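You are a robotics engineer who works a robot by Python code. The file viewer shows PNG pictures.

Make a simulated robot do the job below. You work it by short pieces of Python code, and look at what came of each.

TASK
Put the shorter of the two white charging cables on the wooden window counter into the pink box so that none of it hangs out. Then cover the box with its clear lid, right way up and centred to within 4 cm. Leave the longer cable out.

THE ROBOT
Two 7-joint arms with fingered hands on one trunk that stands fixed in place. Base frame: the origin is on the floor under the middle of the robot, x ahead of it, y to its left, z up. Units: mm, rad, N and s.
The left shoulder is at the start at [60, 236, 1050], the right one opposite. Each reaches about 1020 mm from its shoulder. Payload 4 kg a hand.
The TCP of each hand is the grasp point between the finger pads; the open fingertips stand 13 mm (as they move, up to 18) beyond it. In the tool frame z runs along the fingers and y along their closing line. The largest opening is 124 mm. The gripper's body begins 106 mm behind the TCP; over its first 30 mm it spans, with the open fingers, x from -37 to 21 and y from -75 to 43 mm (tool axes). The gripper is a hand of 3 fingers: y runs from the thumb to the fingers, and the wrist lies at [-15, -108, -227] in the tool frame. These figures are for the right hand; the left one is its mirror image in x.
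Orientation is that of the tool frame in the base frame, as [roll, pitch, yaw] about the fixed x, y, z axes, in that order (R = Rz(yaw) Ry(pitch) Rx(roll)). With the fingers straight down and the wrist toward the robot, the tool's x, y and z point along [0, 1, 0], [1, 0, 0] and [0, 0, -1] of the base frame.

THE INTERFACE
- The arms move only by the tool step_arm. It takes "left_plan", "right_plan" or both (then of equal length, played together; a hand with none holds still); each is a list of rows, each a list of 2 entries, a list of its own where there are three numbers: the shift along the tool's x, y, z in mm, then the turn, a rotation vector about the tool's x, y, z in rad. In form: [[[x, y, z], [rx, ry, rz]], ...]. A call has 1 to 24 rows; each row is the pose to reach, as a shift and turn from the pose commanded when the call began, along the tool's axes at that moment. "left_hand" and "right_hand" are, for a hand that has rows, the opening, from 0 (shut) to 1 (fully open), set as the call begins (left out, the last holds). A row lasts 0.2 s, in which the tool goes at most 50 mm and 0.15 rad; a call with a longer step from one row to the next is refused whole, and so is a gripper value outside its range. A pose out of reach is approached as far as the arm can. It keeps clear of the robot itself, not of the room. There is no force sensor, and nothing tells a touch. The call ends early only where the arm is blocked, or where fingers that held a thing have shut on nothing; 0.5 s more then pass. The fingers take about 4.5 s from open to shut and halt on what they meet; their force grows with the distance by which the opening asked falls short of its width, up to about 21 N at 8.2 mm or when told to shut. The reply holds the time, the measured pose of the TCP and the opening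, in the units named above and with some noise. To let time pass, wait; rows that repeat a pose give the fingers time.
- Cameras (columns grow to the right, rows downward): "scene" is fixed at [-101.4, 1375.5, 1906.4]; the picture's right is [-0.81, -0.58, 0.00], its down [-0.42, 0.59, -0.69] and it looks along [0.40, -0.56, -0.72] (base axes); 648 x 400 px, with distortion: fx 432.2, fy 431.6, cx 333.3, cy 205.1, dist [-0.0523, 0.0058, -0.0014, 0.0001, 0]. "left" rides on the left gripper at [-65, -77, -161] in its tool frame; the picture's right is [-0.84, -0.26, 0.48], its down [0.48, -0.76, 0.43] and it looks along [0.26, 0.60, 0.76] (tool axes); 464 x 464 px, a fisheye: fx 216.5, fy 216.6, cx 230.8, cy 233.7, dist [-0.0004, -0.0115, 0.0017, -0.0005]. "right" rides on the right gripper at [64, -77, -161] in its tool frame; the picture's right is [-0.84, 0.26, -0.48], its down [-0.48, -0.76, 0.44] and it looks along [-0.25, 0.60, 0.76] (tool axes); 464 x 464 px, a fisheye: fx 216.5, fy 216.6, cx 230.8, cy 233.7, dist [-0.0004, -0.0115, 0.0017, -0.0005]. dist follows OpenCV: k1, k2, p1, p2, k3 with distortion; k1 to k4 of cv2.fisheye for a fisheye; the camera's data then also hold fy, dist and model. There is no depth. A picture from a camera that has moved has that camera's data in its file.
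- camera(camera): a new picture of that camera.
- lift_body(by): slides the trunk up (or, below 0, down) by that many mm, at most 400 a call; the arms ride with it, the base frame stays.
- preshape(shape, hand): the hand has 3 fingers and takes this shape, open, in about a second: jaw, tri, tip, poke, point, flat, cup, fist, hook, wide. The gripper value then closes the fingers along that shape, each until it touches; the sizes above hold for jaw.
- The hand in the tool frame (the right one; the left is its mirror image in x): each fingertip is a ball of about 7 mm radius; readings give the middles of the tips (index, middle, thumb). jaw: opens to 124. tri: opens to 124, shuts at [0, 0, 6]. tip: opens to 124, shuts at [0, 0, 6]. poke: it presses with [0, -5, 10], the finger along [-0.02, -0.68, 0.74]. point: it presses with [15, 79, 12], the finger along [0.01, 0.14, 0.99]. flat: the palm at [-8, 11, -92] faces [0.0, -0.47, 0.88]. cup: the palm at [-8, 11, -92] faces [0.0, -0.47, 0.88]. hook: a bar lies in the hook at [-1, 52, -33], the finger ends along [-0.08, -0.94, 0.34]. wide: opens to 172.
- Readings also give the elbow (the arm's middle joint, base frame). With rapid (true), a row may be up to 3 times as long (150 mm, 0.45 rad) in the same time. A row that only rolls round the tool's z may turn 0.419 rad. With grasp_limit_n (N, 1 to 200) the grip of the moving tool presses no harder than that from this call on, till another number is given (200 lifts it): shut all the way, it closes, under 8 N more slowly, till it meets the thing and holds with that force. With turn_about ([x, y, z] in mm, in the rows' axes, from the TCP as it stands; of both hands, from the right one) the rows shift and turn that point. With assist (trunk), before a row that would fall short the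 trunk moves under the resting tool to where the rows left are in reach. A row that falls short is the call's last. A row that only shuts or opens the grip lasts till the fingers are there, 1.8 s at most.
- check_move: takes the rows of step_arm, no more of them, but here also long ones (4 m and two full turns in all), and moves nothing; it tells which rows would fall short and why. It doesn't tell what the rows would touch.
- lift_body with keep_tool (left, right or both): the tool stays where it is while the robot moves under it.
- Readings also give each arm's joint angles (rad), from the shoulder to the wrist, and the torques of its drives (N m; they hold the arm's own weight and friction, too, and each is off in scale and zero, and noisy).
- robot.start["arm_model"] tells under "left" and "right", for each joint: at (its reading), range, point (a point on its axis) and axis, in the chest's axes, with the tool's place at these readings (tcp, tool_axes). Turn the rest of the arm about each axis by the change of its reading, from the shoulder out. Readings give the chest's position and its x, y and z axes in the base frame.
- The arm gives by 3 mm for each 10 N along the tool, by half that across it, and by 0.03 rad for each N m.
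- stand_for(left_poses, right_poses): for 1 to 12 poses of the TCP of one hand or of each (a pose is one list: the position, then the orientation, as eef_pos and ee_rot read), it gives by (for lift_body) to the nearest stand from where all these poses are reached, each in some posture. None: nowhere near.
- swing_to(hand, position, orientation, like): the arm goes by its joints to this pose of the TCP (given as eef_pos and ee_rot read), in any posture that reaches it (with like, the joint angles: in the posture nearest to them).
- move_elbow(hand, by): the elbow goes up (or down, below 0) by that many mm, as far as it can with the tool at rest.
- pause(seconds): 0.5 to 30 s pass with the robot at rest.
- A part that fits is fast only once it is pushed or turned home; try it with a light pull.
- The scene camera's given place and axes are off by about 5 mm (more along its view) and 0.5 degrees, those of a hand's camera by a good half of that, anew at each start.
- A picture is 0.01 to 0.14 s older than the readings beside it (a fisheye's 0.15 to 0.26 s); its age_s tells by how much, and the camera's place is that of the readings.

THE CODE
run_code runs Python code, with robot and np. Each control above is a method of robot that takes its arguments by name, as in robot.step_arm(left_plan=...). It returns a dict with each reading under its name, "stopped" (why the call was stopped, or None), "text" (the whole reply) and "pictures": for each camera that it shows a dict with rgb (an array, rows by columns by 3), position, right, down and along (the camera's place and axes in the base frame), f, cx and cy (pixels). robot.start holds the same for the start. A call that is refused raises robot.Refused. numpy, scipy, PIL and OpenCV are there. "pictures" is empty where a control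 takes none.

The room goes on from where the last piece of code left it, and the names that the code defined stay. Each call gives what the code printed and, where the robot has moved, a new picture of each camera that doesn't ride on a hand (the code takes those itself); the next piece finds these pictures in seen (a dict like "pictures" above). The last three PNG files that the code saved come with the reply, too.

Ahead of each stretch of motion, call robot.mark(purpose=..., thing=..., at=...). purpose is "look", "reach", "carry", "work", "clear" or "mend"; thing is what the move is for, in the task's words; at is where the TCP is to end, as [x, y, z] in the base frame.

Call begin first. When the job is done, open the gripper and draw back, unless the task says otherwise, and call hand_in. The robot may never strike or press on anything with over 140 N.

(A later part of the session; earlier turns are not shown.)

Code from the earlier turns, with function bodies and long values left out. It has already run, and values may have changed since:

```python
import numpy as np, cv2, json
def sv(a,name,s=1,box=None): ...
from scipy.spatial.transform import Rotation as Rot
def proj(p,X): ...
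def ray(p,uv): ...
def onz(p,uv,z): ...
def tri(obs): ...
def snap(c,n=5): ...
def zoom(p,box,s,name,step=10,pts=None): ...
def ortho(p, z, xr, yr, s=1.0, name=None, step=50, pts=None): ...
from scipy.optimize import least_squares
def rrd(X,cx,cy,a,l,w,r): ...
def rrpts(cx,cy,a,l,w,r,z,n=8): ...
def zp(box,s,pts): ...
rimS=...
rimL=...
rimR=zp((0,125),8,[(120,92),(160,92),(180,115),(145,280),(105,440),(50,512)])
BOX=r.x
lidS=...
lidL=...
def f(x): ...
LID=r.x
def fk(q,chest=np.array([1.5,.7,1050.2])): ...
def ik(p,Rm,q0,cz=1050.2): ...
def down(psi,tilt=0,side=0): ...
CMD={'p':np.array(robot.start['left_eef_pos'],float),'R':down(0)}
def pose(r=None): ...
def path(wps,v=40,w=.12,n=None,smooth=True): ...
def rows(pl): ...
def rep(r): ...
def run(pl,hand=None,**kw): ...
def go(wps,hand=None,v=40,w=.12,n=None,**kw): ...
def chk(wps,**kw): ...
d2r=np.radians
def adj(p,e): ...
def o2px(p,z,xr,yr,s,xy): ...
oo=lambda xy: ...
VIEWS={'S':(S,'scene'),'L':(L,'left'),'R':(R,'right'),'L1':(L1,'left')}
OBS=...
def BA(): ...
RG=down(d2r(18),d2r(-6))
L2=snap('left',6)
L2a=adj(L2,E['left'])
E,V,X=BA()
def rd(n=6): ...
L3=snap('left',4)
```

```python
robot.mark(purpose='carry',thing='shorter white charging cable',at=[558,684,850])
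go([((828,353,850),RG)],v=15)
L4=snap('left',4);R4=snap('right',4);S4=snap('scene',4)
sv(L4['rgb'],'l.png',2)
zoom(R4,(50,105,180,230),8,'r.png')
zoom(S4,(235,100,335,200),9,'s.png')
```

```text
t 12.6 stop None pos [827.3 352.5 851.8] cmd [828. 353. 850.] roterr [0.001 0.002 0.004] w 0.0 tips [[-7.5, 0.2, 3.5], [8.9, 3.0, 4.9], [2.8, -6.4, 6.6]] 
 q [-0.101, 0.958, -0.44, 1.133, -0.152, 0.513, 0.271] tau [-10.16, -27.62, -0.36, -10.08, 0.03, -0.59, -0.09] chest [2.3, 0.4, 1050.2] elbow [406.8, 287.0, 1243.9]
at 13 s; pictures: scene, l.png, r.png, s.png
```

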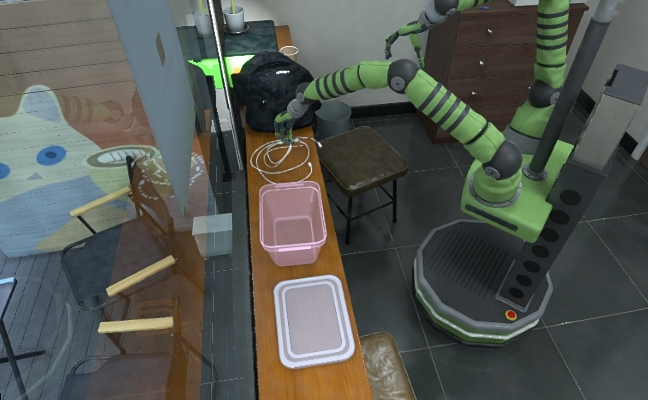

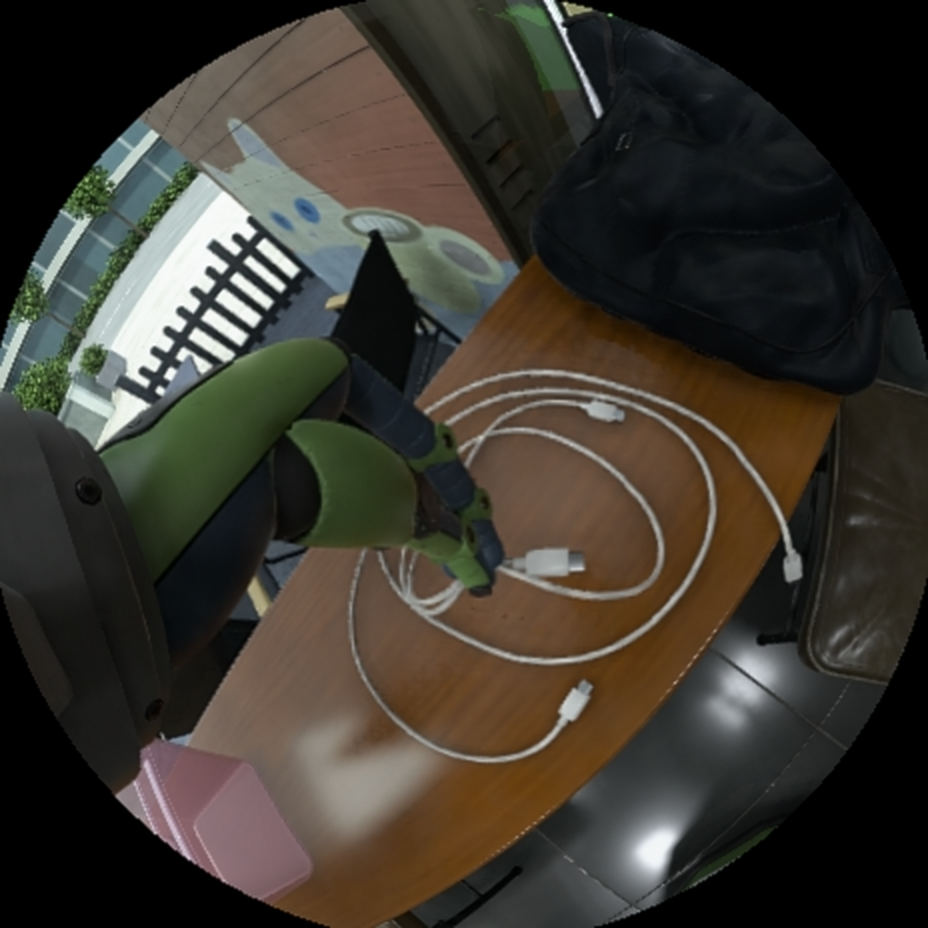

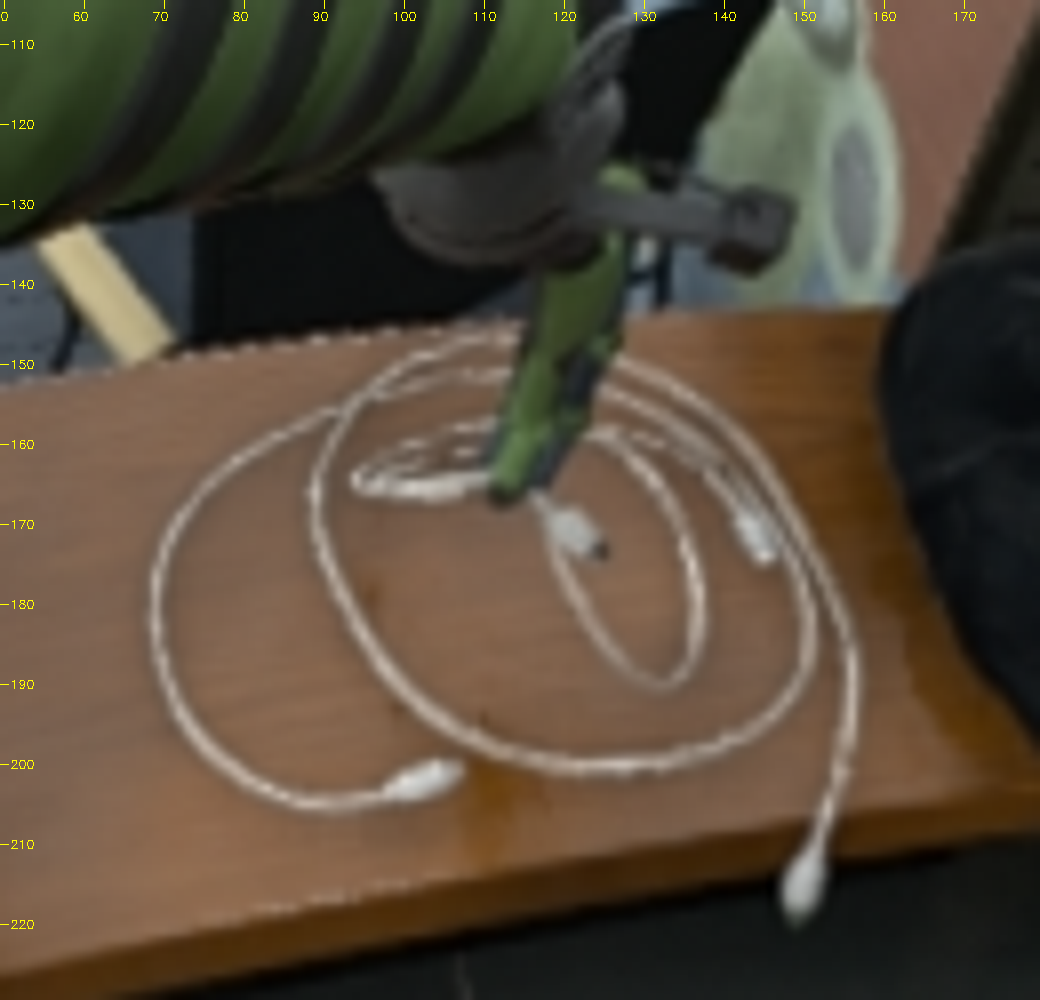

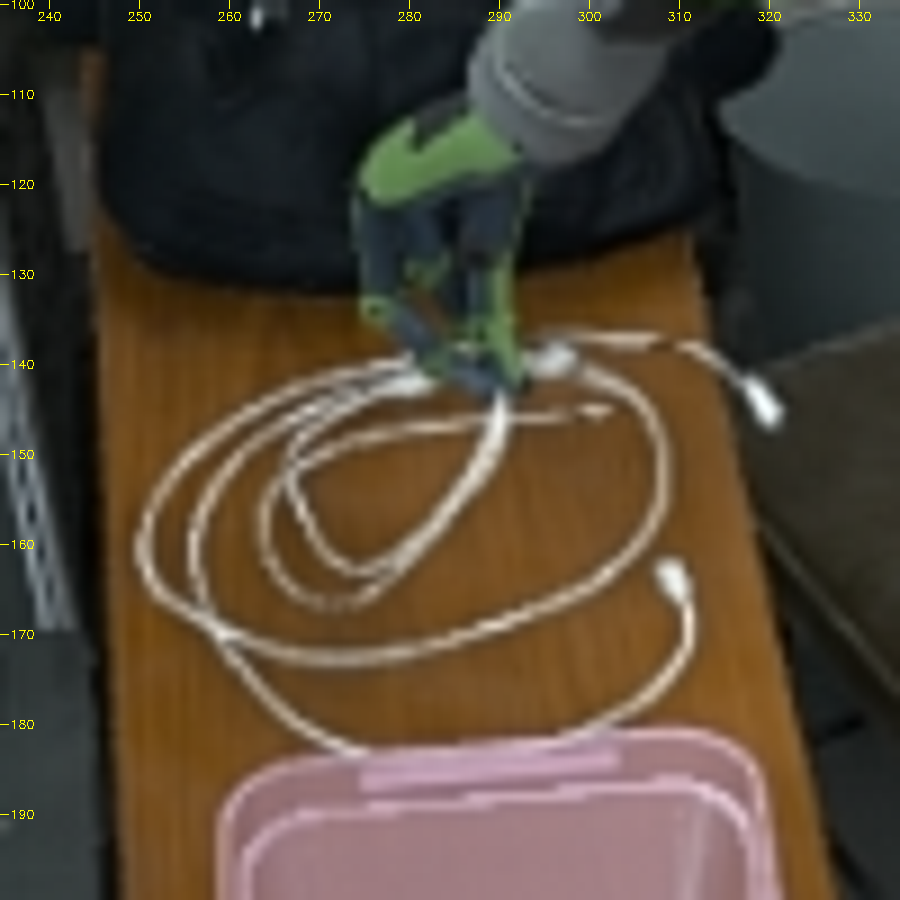

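```python
go([((848,353,980),down(d2r(20),d2r(0))),((825,370,1160),down(d2r(25),d2r(8)))],v=24)
L4=snap('left',4);R4=snap('right',4);S4=snap('scene',4)
sv(L4['rgb'],'l.png',2)
zoom(R4,(0,40,200,240),5,'r.png')
zoom(S4,(205,20,355,220),5,'s.png')
```

```text
t 16.3 stop None pos [ 824.4  370.4 1162.9] cmd [ 825.  370. 1160.] roterr [ 0.004 -0.003  0.005] w 0.0 tips [[-7.5, 0.2, 3.5], [8.9, 3.0, 4.9], [2.8, -6.4, 6.6]] 
 q [-0.344, 0.663, -0.611, 0.984, -0.265, 0.789, 0.403] tau [-9.51, -22.84, -0.95, -10.79, -0.24, -0.76, -0.06] chest [2.1, 0.4, 1050.2] elbow [319.4, 268.3, 1350.1]
at 17 s; pictures: scene, l.png, r.png, s.png
```

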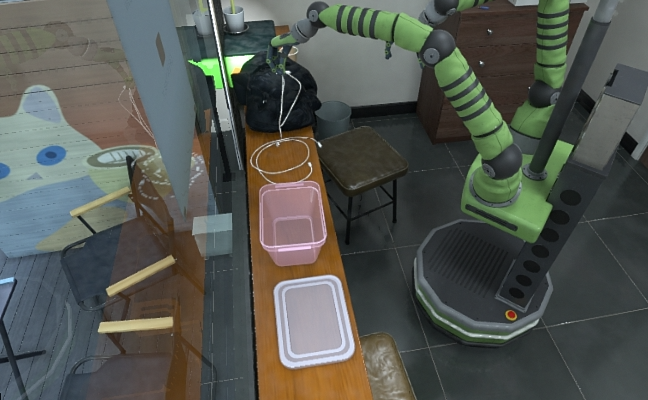

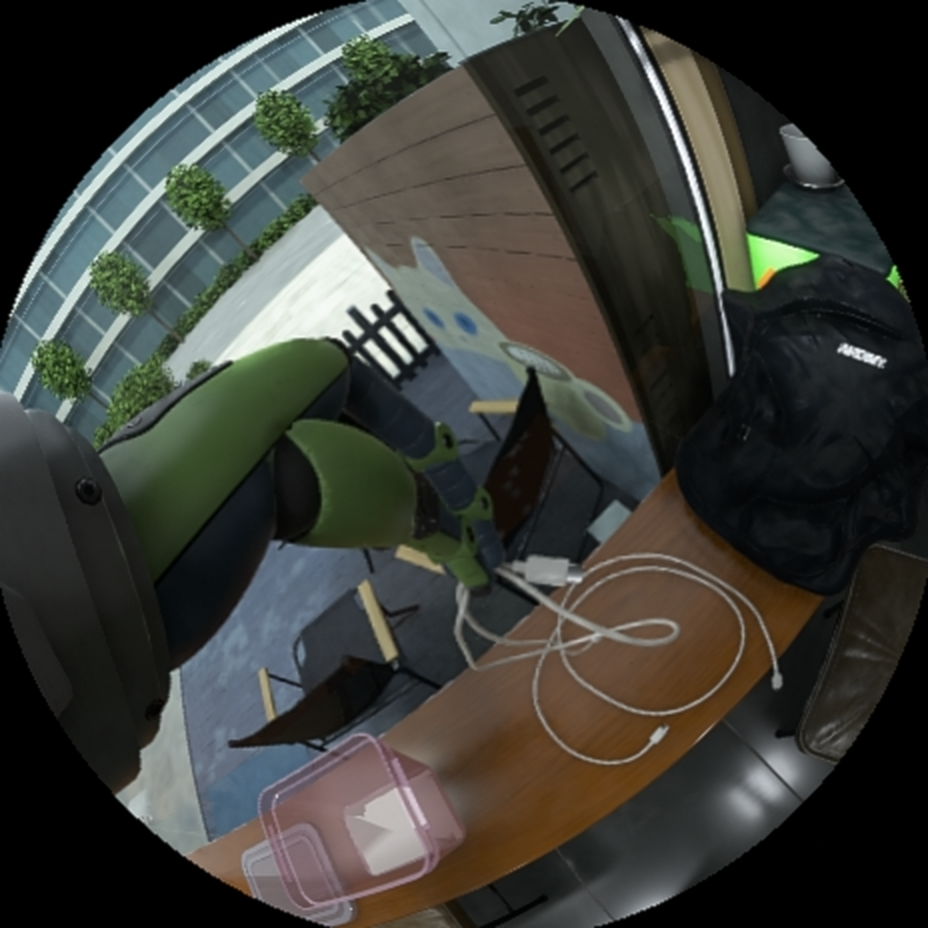

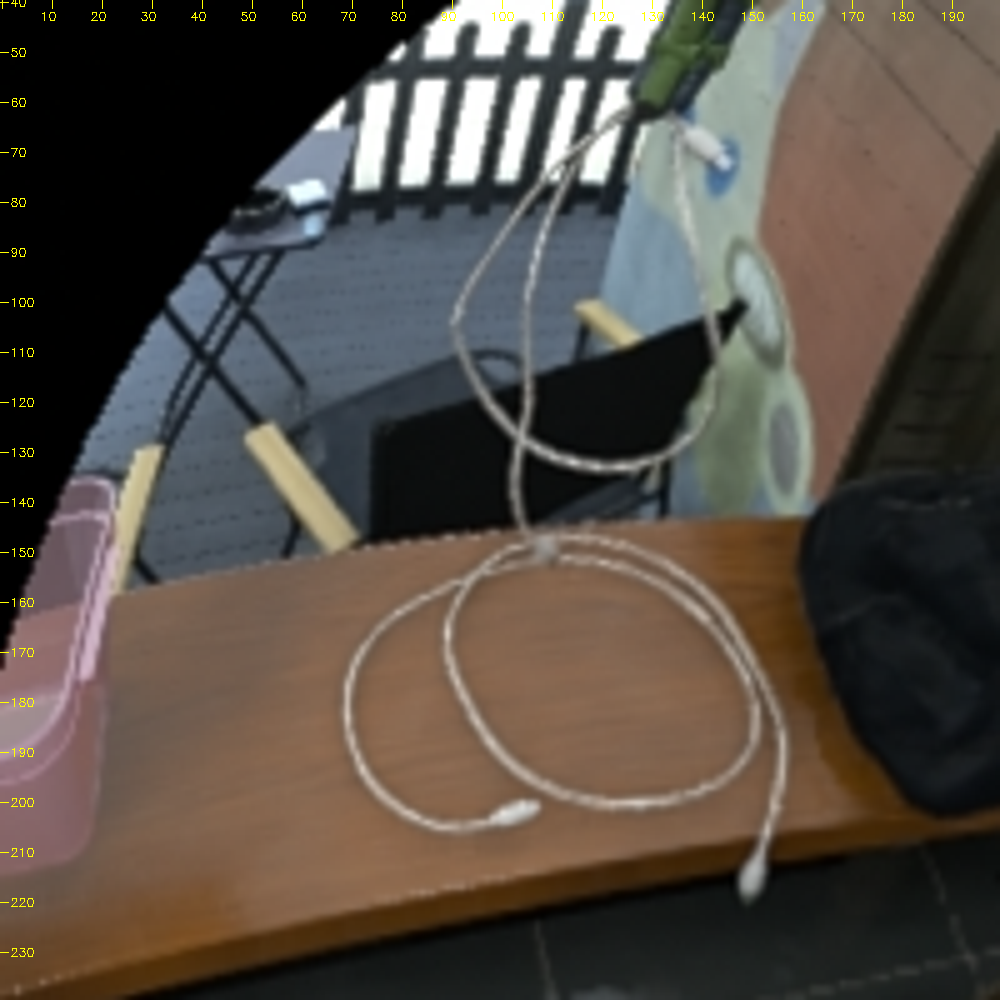

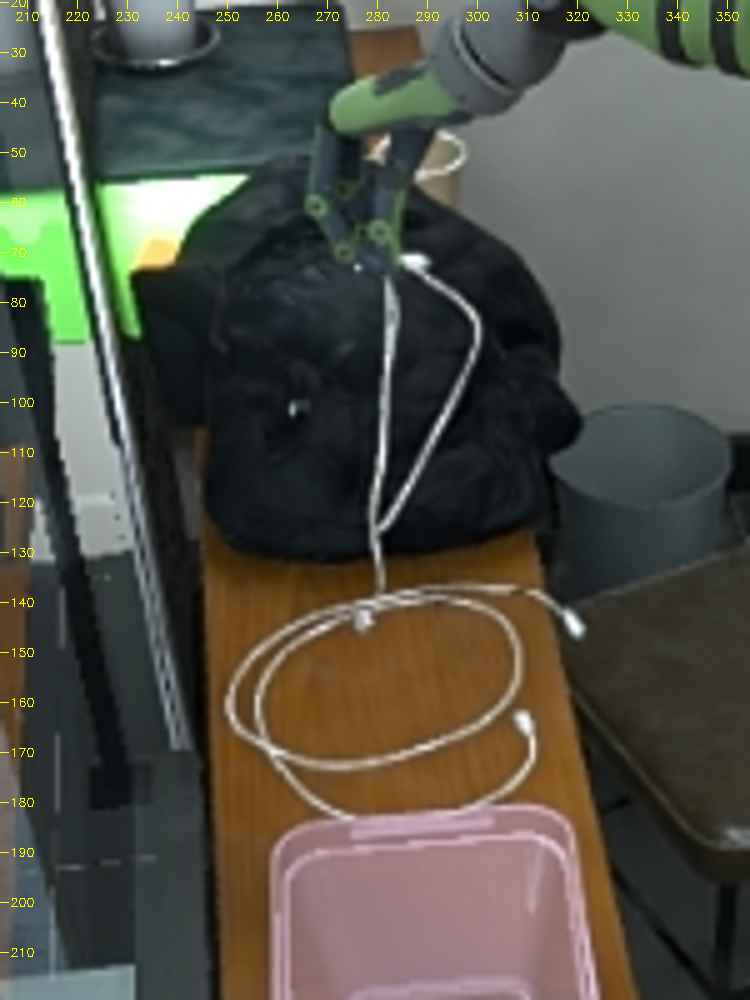

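```python
A=lambda p,c:adj(p,E[c])
Sa,Ra,La=A(S4,'scene'),A(R4,'right'),A(L4,'left')
p0=pose()[0]
for n,o in [('plugB',[(Sa,(277,143.5)),(Ra,(109,150))]),('loopR',[(Sa,(300,85)),(La,(339,315))]),('loopL',[(Ra,(90.5,103)),(La,(237,334))])]:
    Xq,e=tri(o);print(n,Xq.round(),(Xq-p0).round(),e)
# refit box and lid with the corrected cameras
def fitrr(obs,x0):
    def f(x): return rrd(np.array([onz(p,uv,x[6]) for p,l in obs for uv in l]),*x[:6])
    r=least_squares(f,x0,loss='soft_l1');print(r.x.round(3),'rms',r.fun.std().round(2));return r.x
BOX=fitrr([(V['S'],rimS),(V['L'],rimL),(V['R'],rimR)],BOX)
LID=fitrr([(V['S'],lidS),(V['L'],lidL)],LID)
def curve3(pa,la,pb,lb):
    lb=np.array(lb,float);t=np.linspace(0,len(lb)-1,200);lb=np.c_[np.interp(t,range(len(lb)),lb[:,0]),np.interp(t,range(len(lb)),lb[:,1])]
    for uv in la:
        c=[tri([(pa,uv),(pb,q)]) for q in lb];e=np.array([k[1][0] for k in c])
        print(uv,[(c[i][0]-p0).round().tolist() for i in range(1,199) if e[i]<=e[i-1] and e[i]<e[i+1] and e[i]<4])
curve3(Ra,[(137,83),(142,110),(138,126),(122,133),(103,127),(91,104),(108,77)],Sa,[(286,74),(297,80),(300,86),(296,98),(288,115),(280,126),(281,110),(283,85),(282,75)])
```

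```text
plugB [857. 399. 846.] [  32.   28. -317.] [0.0, 0.0]
loopR [ 815.  290. 1068.] [ -9. -80. -95.] [0.1, 0.1]
loopL [ 795.  437. 1028.] [ -30.   66. -135.] [1.4, 1.4]
[548.679 682.217  -0.823 274.792 199.071  32.857 895.374] rms 1.14
[314.106 885.699  -0.775 283.964 210.617  34.935 762.556] rms 2.36
(137, 83) [[-14.0, -42.0, -48.0], [21.0, -21.0, -68.0]]
(142, 110) [[-12.0, -71.0, -104.0], [49.0, -41.0, -148.0]]
(138, 126) [[8.0, -63.0, -164.0], [57.0, -39.0, -205.0]]
(122, 133) [[17.0, -17.0, -217.0], [36.0, -6.0, -235.0]]
(103, 127) [[-2.0, 35.0, -212.0], [-1.0, 36.0, -213.0]]
(91, 104) [[-62.0, 33.0, -110.0], [-32.0, 60.0, -135.0]]
(108, 77) [[-67.0, -5.0, -31.0], [-23.0, 30.0, -57.0]]
at 17 s; pictures: none, as the robot has not moved
```

```python
RB=down(d2r(55),d2r(8))
W=[((720,485,1255),down(d2r(37),d2r(8))),((570,652,1255),RB),((552,674,1215),RB),((552,674,1130),RB)]
chk(W,v=28)
go(W,v=28)
def look3(sb=(215,60,385,290),rb=(0,40,200,240)):
    global L4,R4,S4
    L4=snap('left',3);R4=snap('right',3);S4=snap('scene',3)
    sv(L4['rgb'],'l.png',2)
    if rb: zoom(R4,rb,4,'r.png')
    zoom(S4,sb,5,'s.png')
look3(rb=None)
```

```text
every row is in reach
left fingertips at the last pose, as now bent (base frame): [[558.0, 669.0, 1128.0], [546.0, 682.0, 1127.0], [547.0, 671.0, 1124.0]]
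t 22.4 stop None pos [ 551.2  673.8 1131.9] cmd [ 552.  674. 1130.] roterr [ 0.001 -0.     0.002] w 0.0 tips [[-6.9, -1.1, 2.3], [8.9, 3.0, 4.9], [2.8, -6.4, 6.6]] 
 q [-0.361, 0.157, -0.97, 1.587, -0.684, 0.59, 0.733] tau [-5.75, -8.6, 1.19, -10.61, -0.33, -0.68, -0.01] chest [1.5, 2.1, 1049.2] elbow [149.6, 367.3, 1414.6]
at 23 s; pictures: scene, l.png, s.png
```

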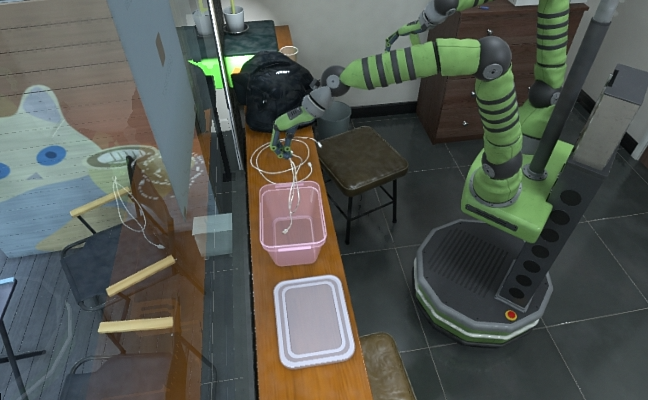

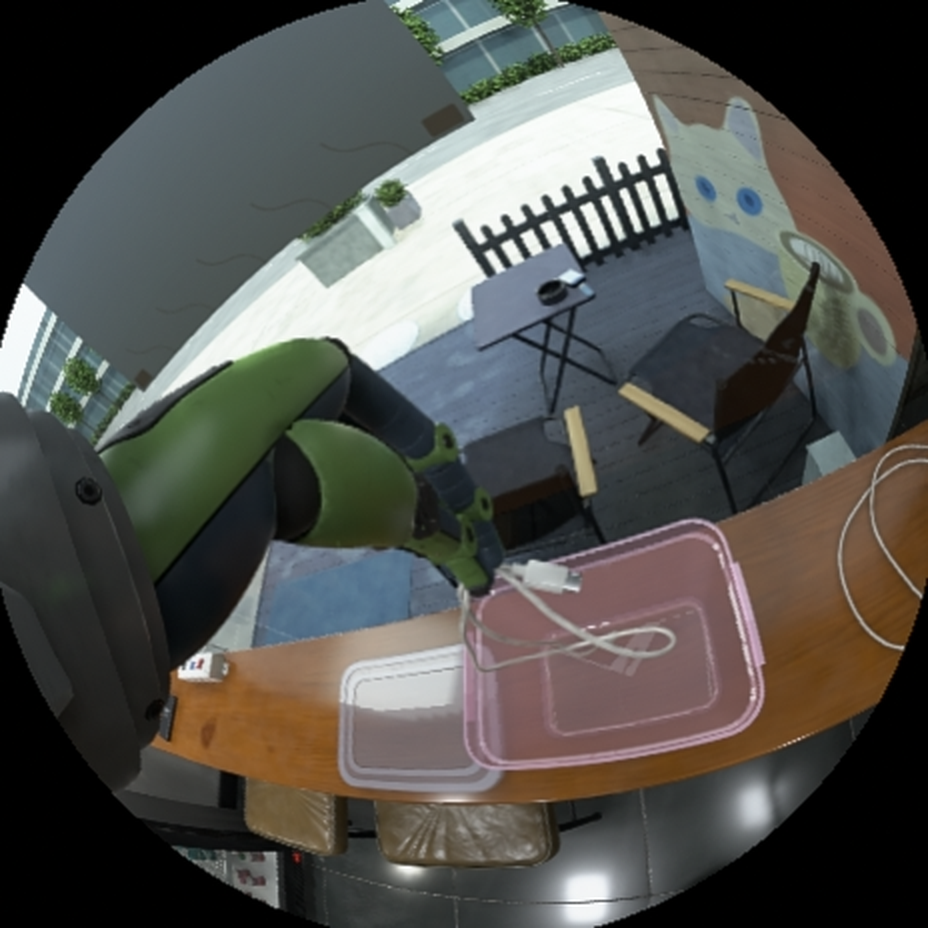

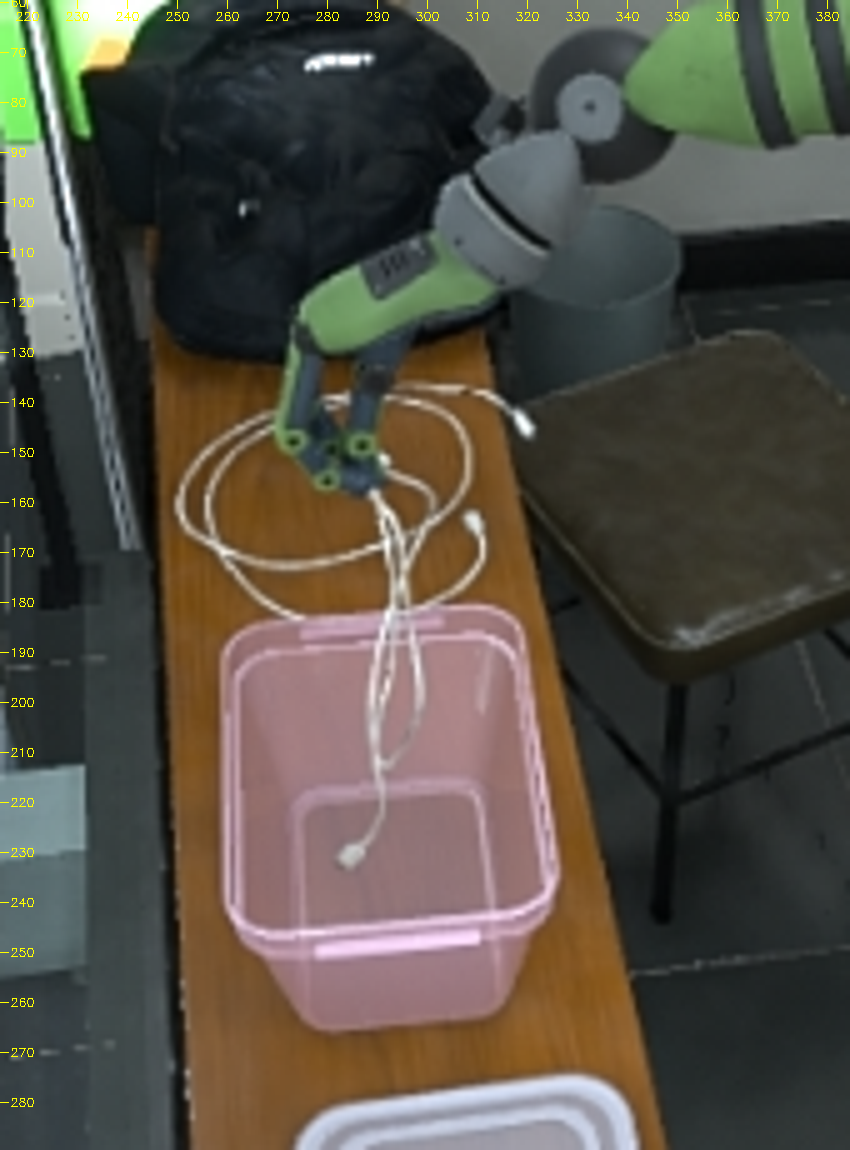

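```python
L5=snap('left',6)
bc=BOX[:2];ba=BOX[2];bu=np.array([np.cos(ba),np.sin(ba)]);bn=np.array([-bu[1],bu[0]]);print(bu,bn)
RB2=down(d2r(50),d2r(-3))
W=[((*(bc+15*bn),995),down(d2r(52),d2r(5))),((*(bc-22*bn),825),RB2)]
go(W,v=24)
look3(rb=None)
```

```text
[ 0.68003254 -0.73318193] [0.73318193 0.68003254]
t 27.0 stop None pos [530.1 667.5 826.5] cmd [532.5 667.3 825. ] roterr [-0.002 -0.005 -0.004] w 0.0 tips [[-6.9, -1.1, 2.3], [8.9, 3.0, 4.9], [1.5, -5.3, 7.2]] 
 q [0.223, 0.534, -0.642, 1.801, -0.356, 0.063, 0.497] tau [-6.97, -21.09, -1.13, -8.28, 0.01, -0.64, -0.05] chest [1.7, 2.3, 1049.2] elbow [280.3, 412.9, 1329.6]
at 27 s; pictures: scene, l.png, s.png
```

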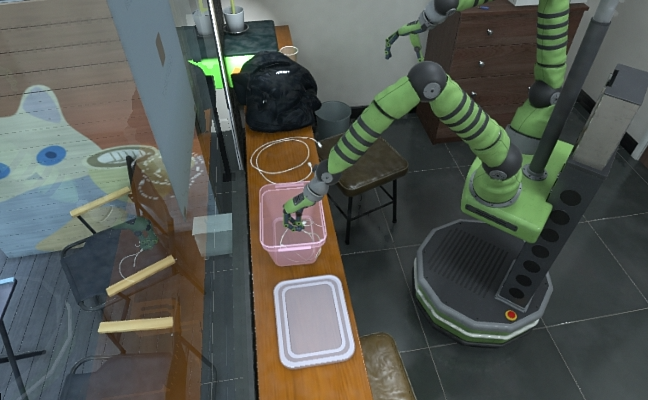

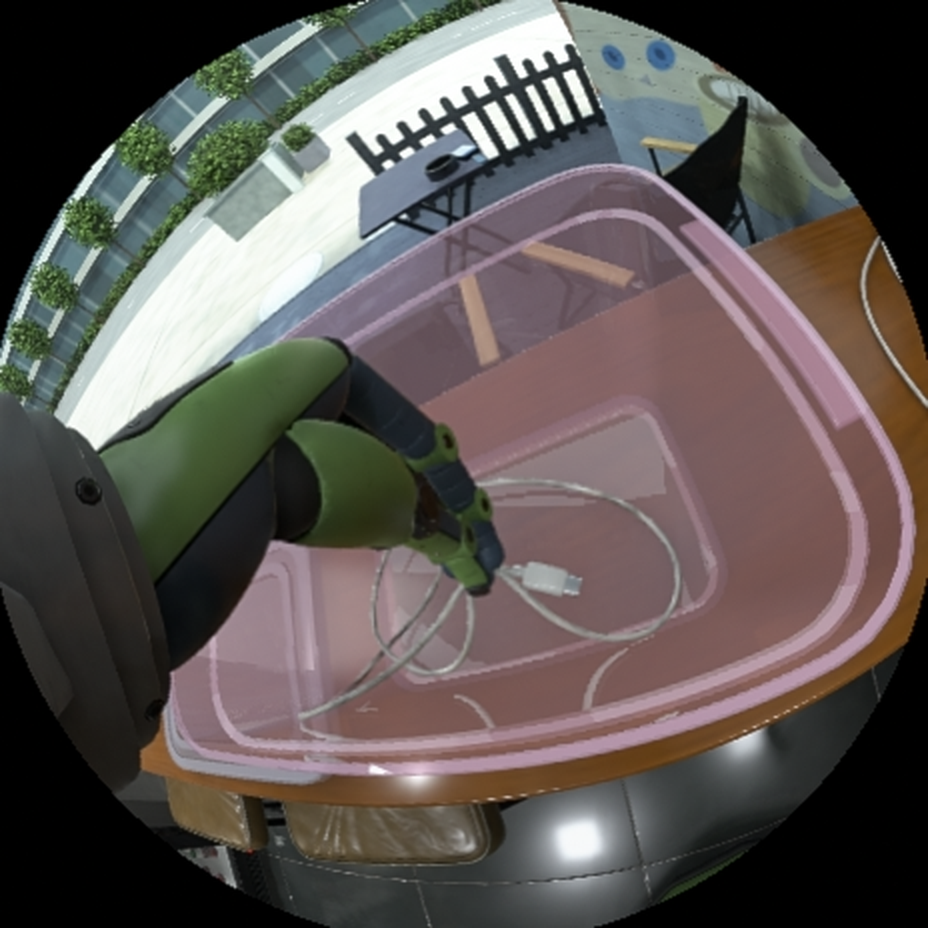

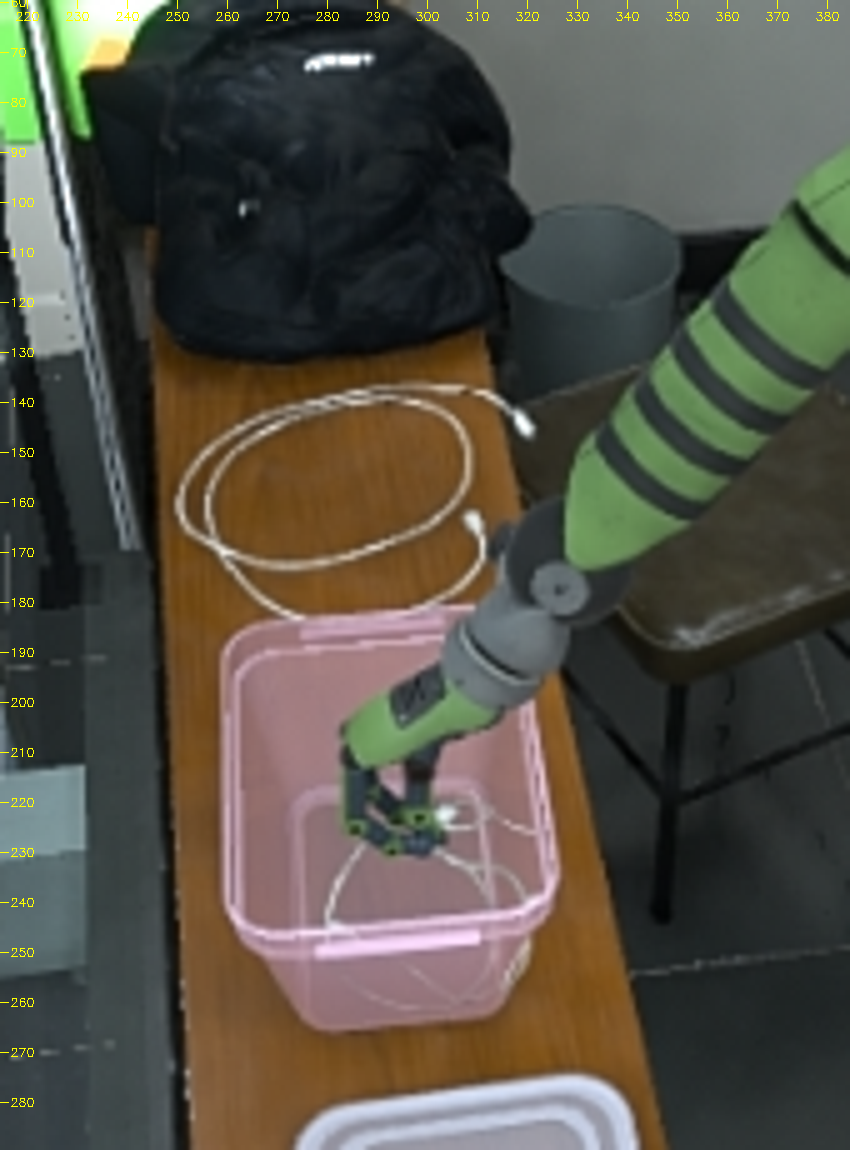

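```python
L6=snap('left',6)
go([((*(bc-14*bn),805),RB2)],n=3)
robot.mark(purpose='clear',thing='shorter white charging cable',at=[515,690,960])
pl=[(CMD['p'].copy(),CMD['R'])]*5+path([((*(bc-10*bn),900),RB2),((515,690,960),down(d2r(48),d2r(5)))],v=25)
run(pl,hand=.3)
look3(rb=None,sb=(235,130,385,380))
```

```text
t 28.2 stop None pos [536.8 672.3 806.5] cmd [538.4 672.7 805. ] roterr [-0.002 -0.005 -0.004] w 0.0 tips [[-6.9, -1.1, 2.3], [8.9, 3.0, 4.9], [1.5, -5.3, 7.2]] 
 q [0.264, 0.581, -0.613, 1.77, -0.347, 0.042, 0.496] tau [-7.29, -21.59, -1.24, -7.61, 0.09, -0.7, -0.08] chest [1.8, 2.2, 1049.2] elbow [290.7, 423.1, 1315.4]
t 32.2 stop None pos [514.4 690.7 961.8] cmd [515. 690. 960.] roterr [0.005 0.001 0.003] w 38.1 tips [[-8.8, 26.4, 5.1], [10.0, 25.8, 5.3], [0.4, -27.0, 8.1]] 
 q [0.024, 0.274, -0.803, 1.836, -0.485, 0.148, 0.482] tau [-5.3, -14.78, 0.0, -9.28, -0.07, -0.67, -0.02] chest [1.6, 2.2, 1049.2] elbow [194.2, 397.5, 1391.5]
at 32 s; pictures: scene, l.png, s.png
```

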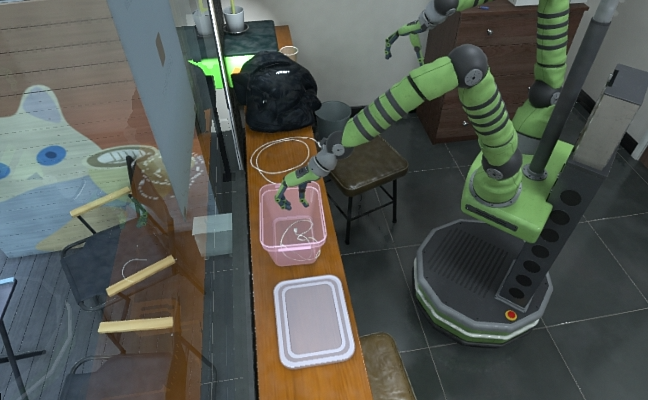

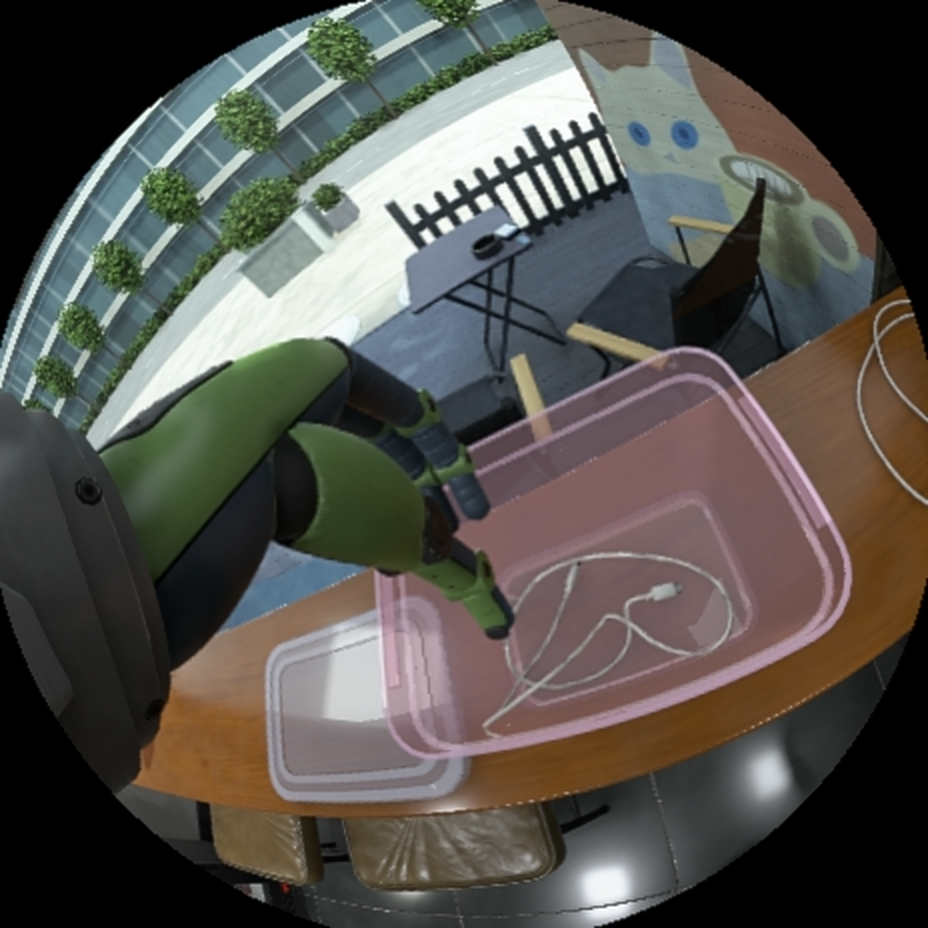

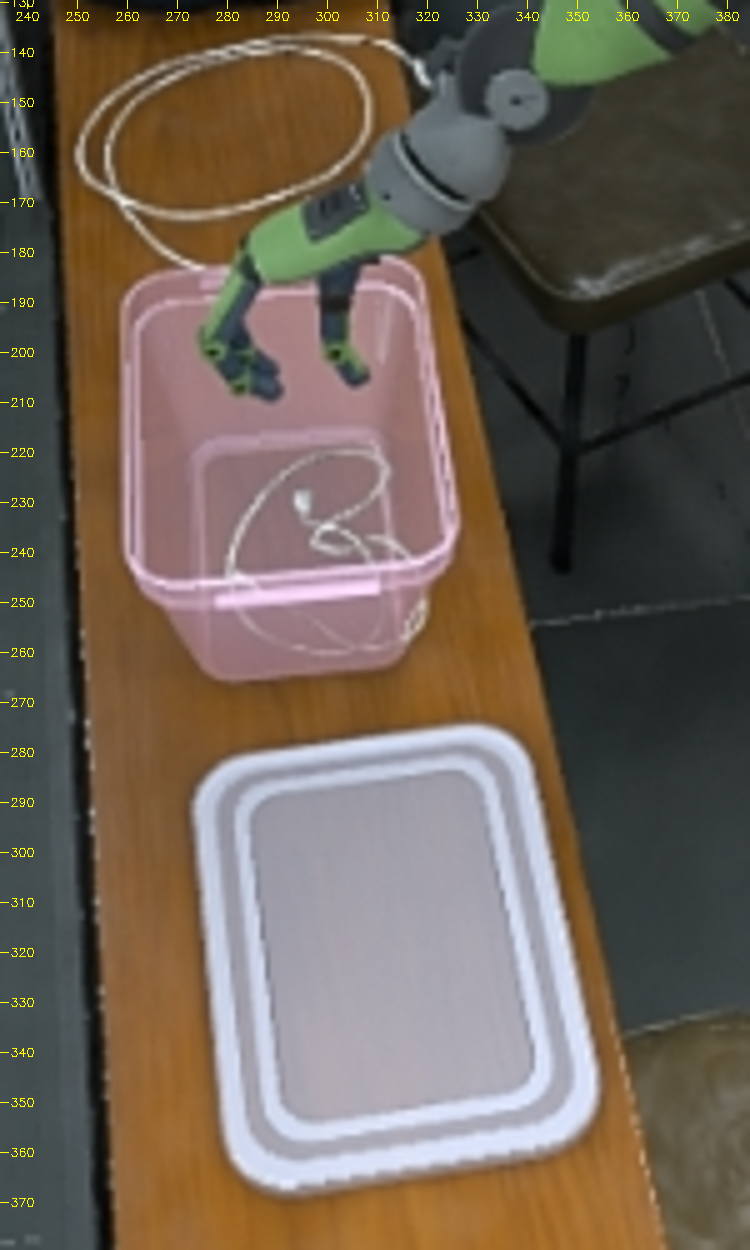

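```python
L7=snap('left',6)
lc=LID[:2];la=LID[2];lu=np.array([np.cos(la),np.sin(la)]);ln=np.array([-lu[1],lu[0]]);lpsi=la+np.pi/2
RL=down(lpsi,d2r(0))
W=[((350,775,950),down(d2r(46),d2r(3))),((*(lc-85*ln),805),RL)]
chk(W,v=32)
robot.mark(purpose='reach',thing='clear lid',at=[*(lc-85*ln).round().tolist(),775])
go(W,v=32)
L8=snap('left',8);S8=snap('scene',6)
sv(L8['rgb'],'l.png',2)
zoom(L8,(110,190,400,400),4,'r.png',20)
```

```text
every row is in reach
left fingertips at the last pose, as now bent (base frame): [[278.0, 837.0, 802.0], [266.0, 849.0, 802.0], [235.0, 805.0, 799.0]]
t 35.5 stop None pos [254.1 824.8 807.8] cmd [254.6 825.  805. ] roterr [-0.001  0.    -0.003] w 38.1 tips [[-8.8, 26.4, 5.1], [10.0, 25.8, 5.3], [0.4, -27.0, 8.1]] 
 q [1.759, 0.419, 0.504, 1.831, 1.052, 0.108, -1.681] tau [-1.78, -24.48, 3.27, -7.75, 0.04, 0.07, -0.04] chest [0.7, 2.1, 1049.5] elbow [43.0, 537.6, 1309.9]
at 36 s; pictures: scene, l.png, r.png
```

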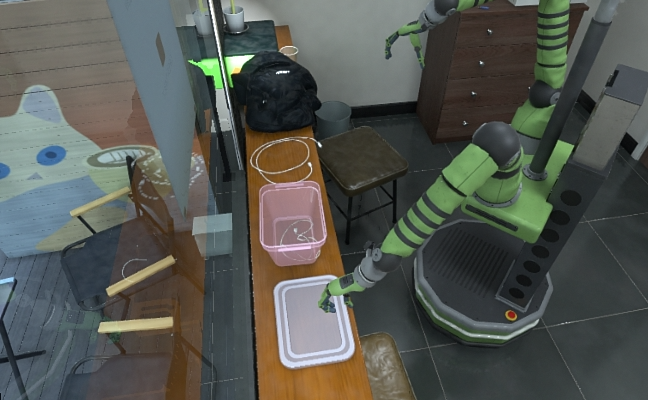

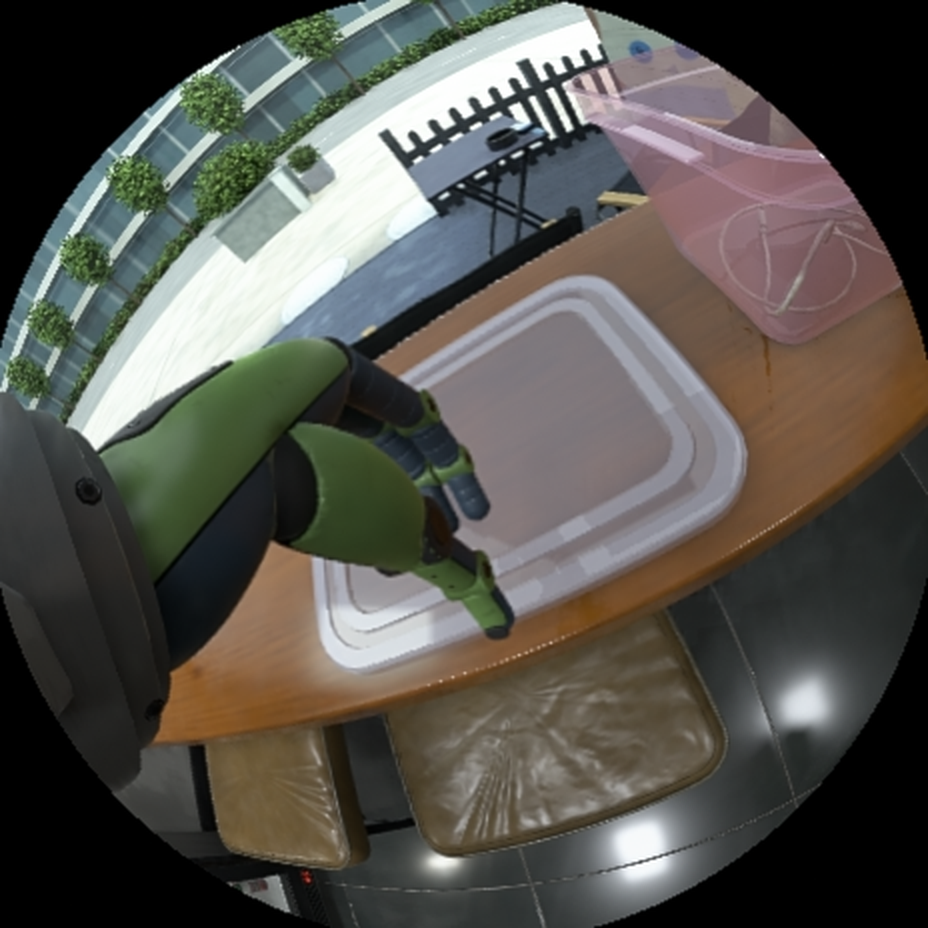

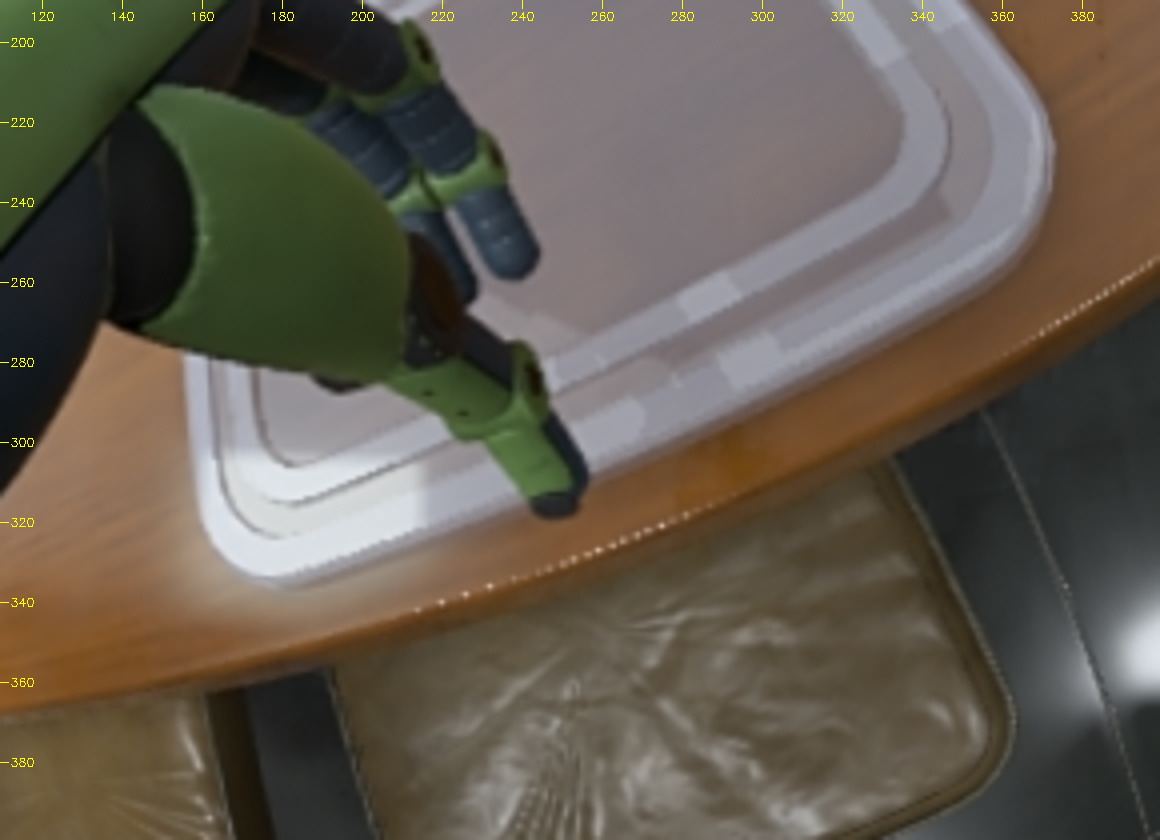

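```python
L8=snap('left',16)
def enh(p,lo=70,hi=190):
    q=dict(p);q['rgb']=np.clip((p['rgb'].astype(float)-lo)*255/(hi-lo),0,255).astype(np.uint8);return q
zoom(enh(L8),(200,125,340,215),8,'l.png')
zoom(enh(L8),(270,180,385,310),8,'r.png')
zoom(enh(L8,100,240),(145,265,265,345),9,'s.png')
```

```text
at 36 s; pictures: l.png, r.png, s.png
```

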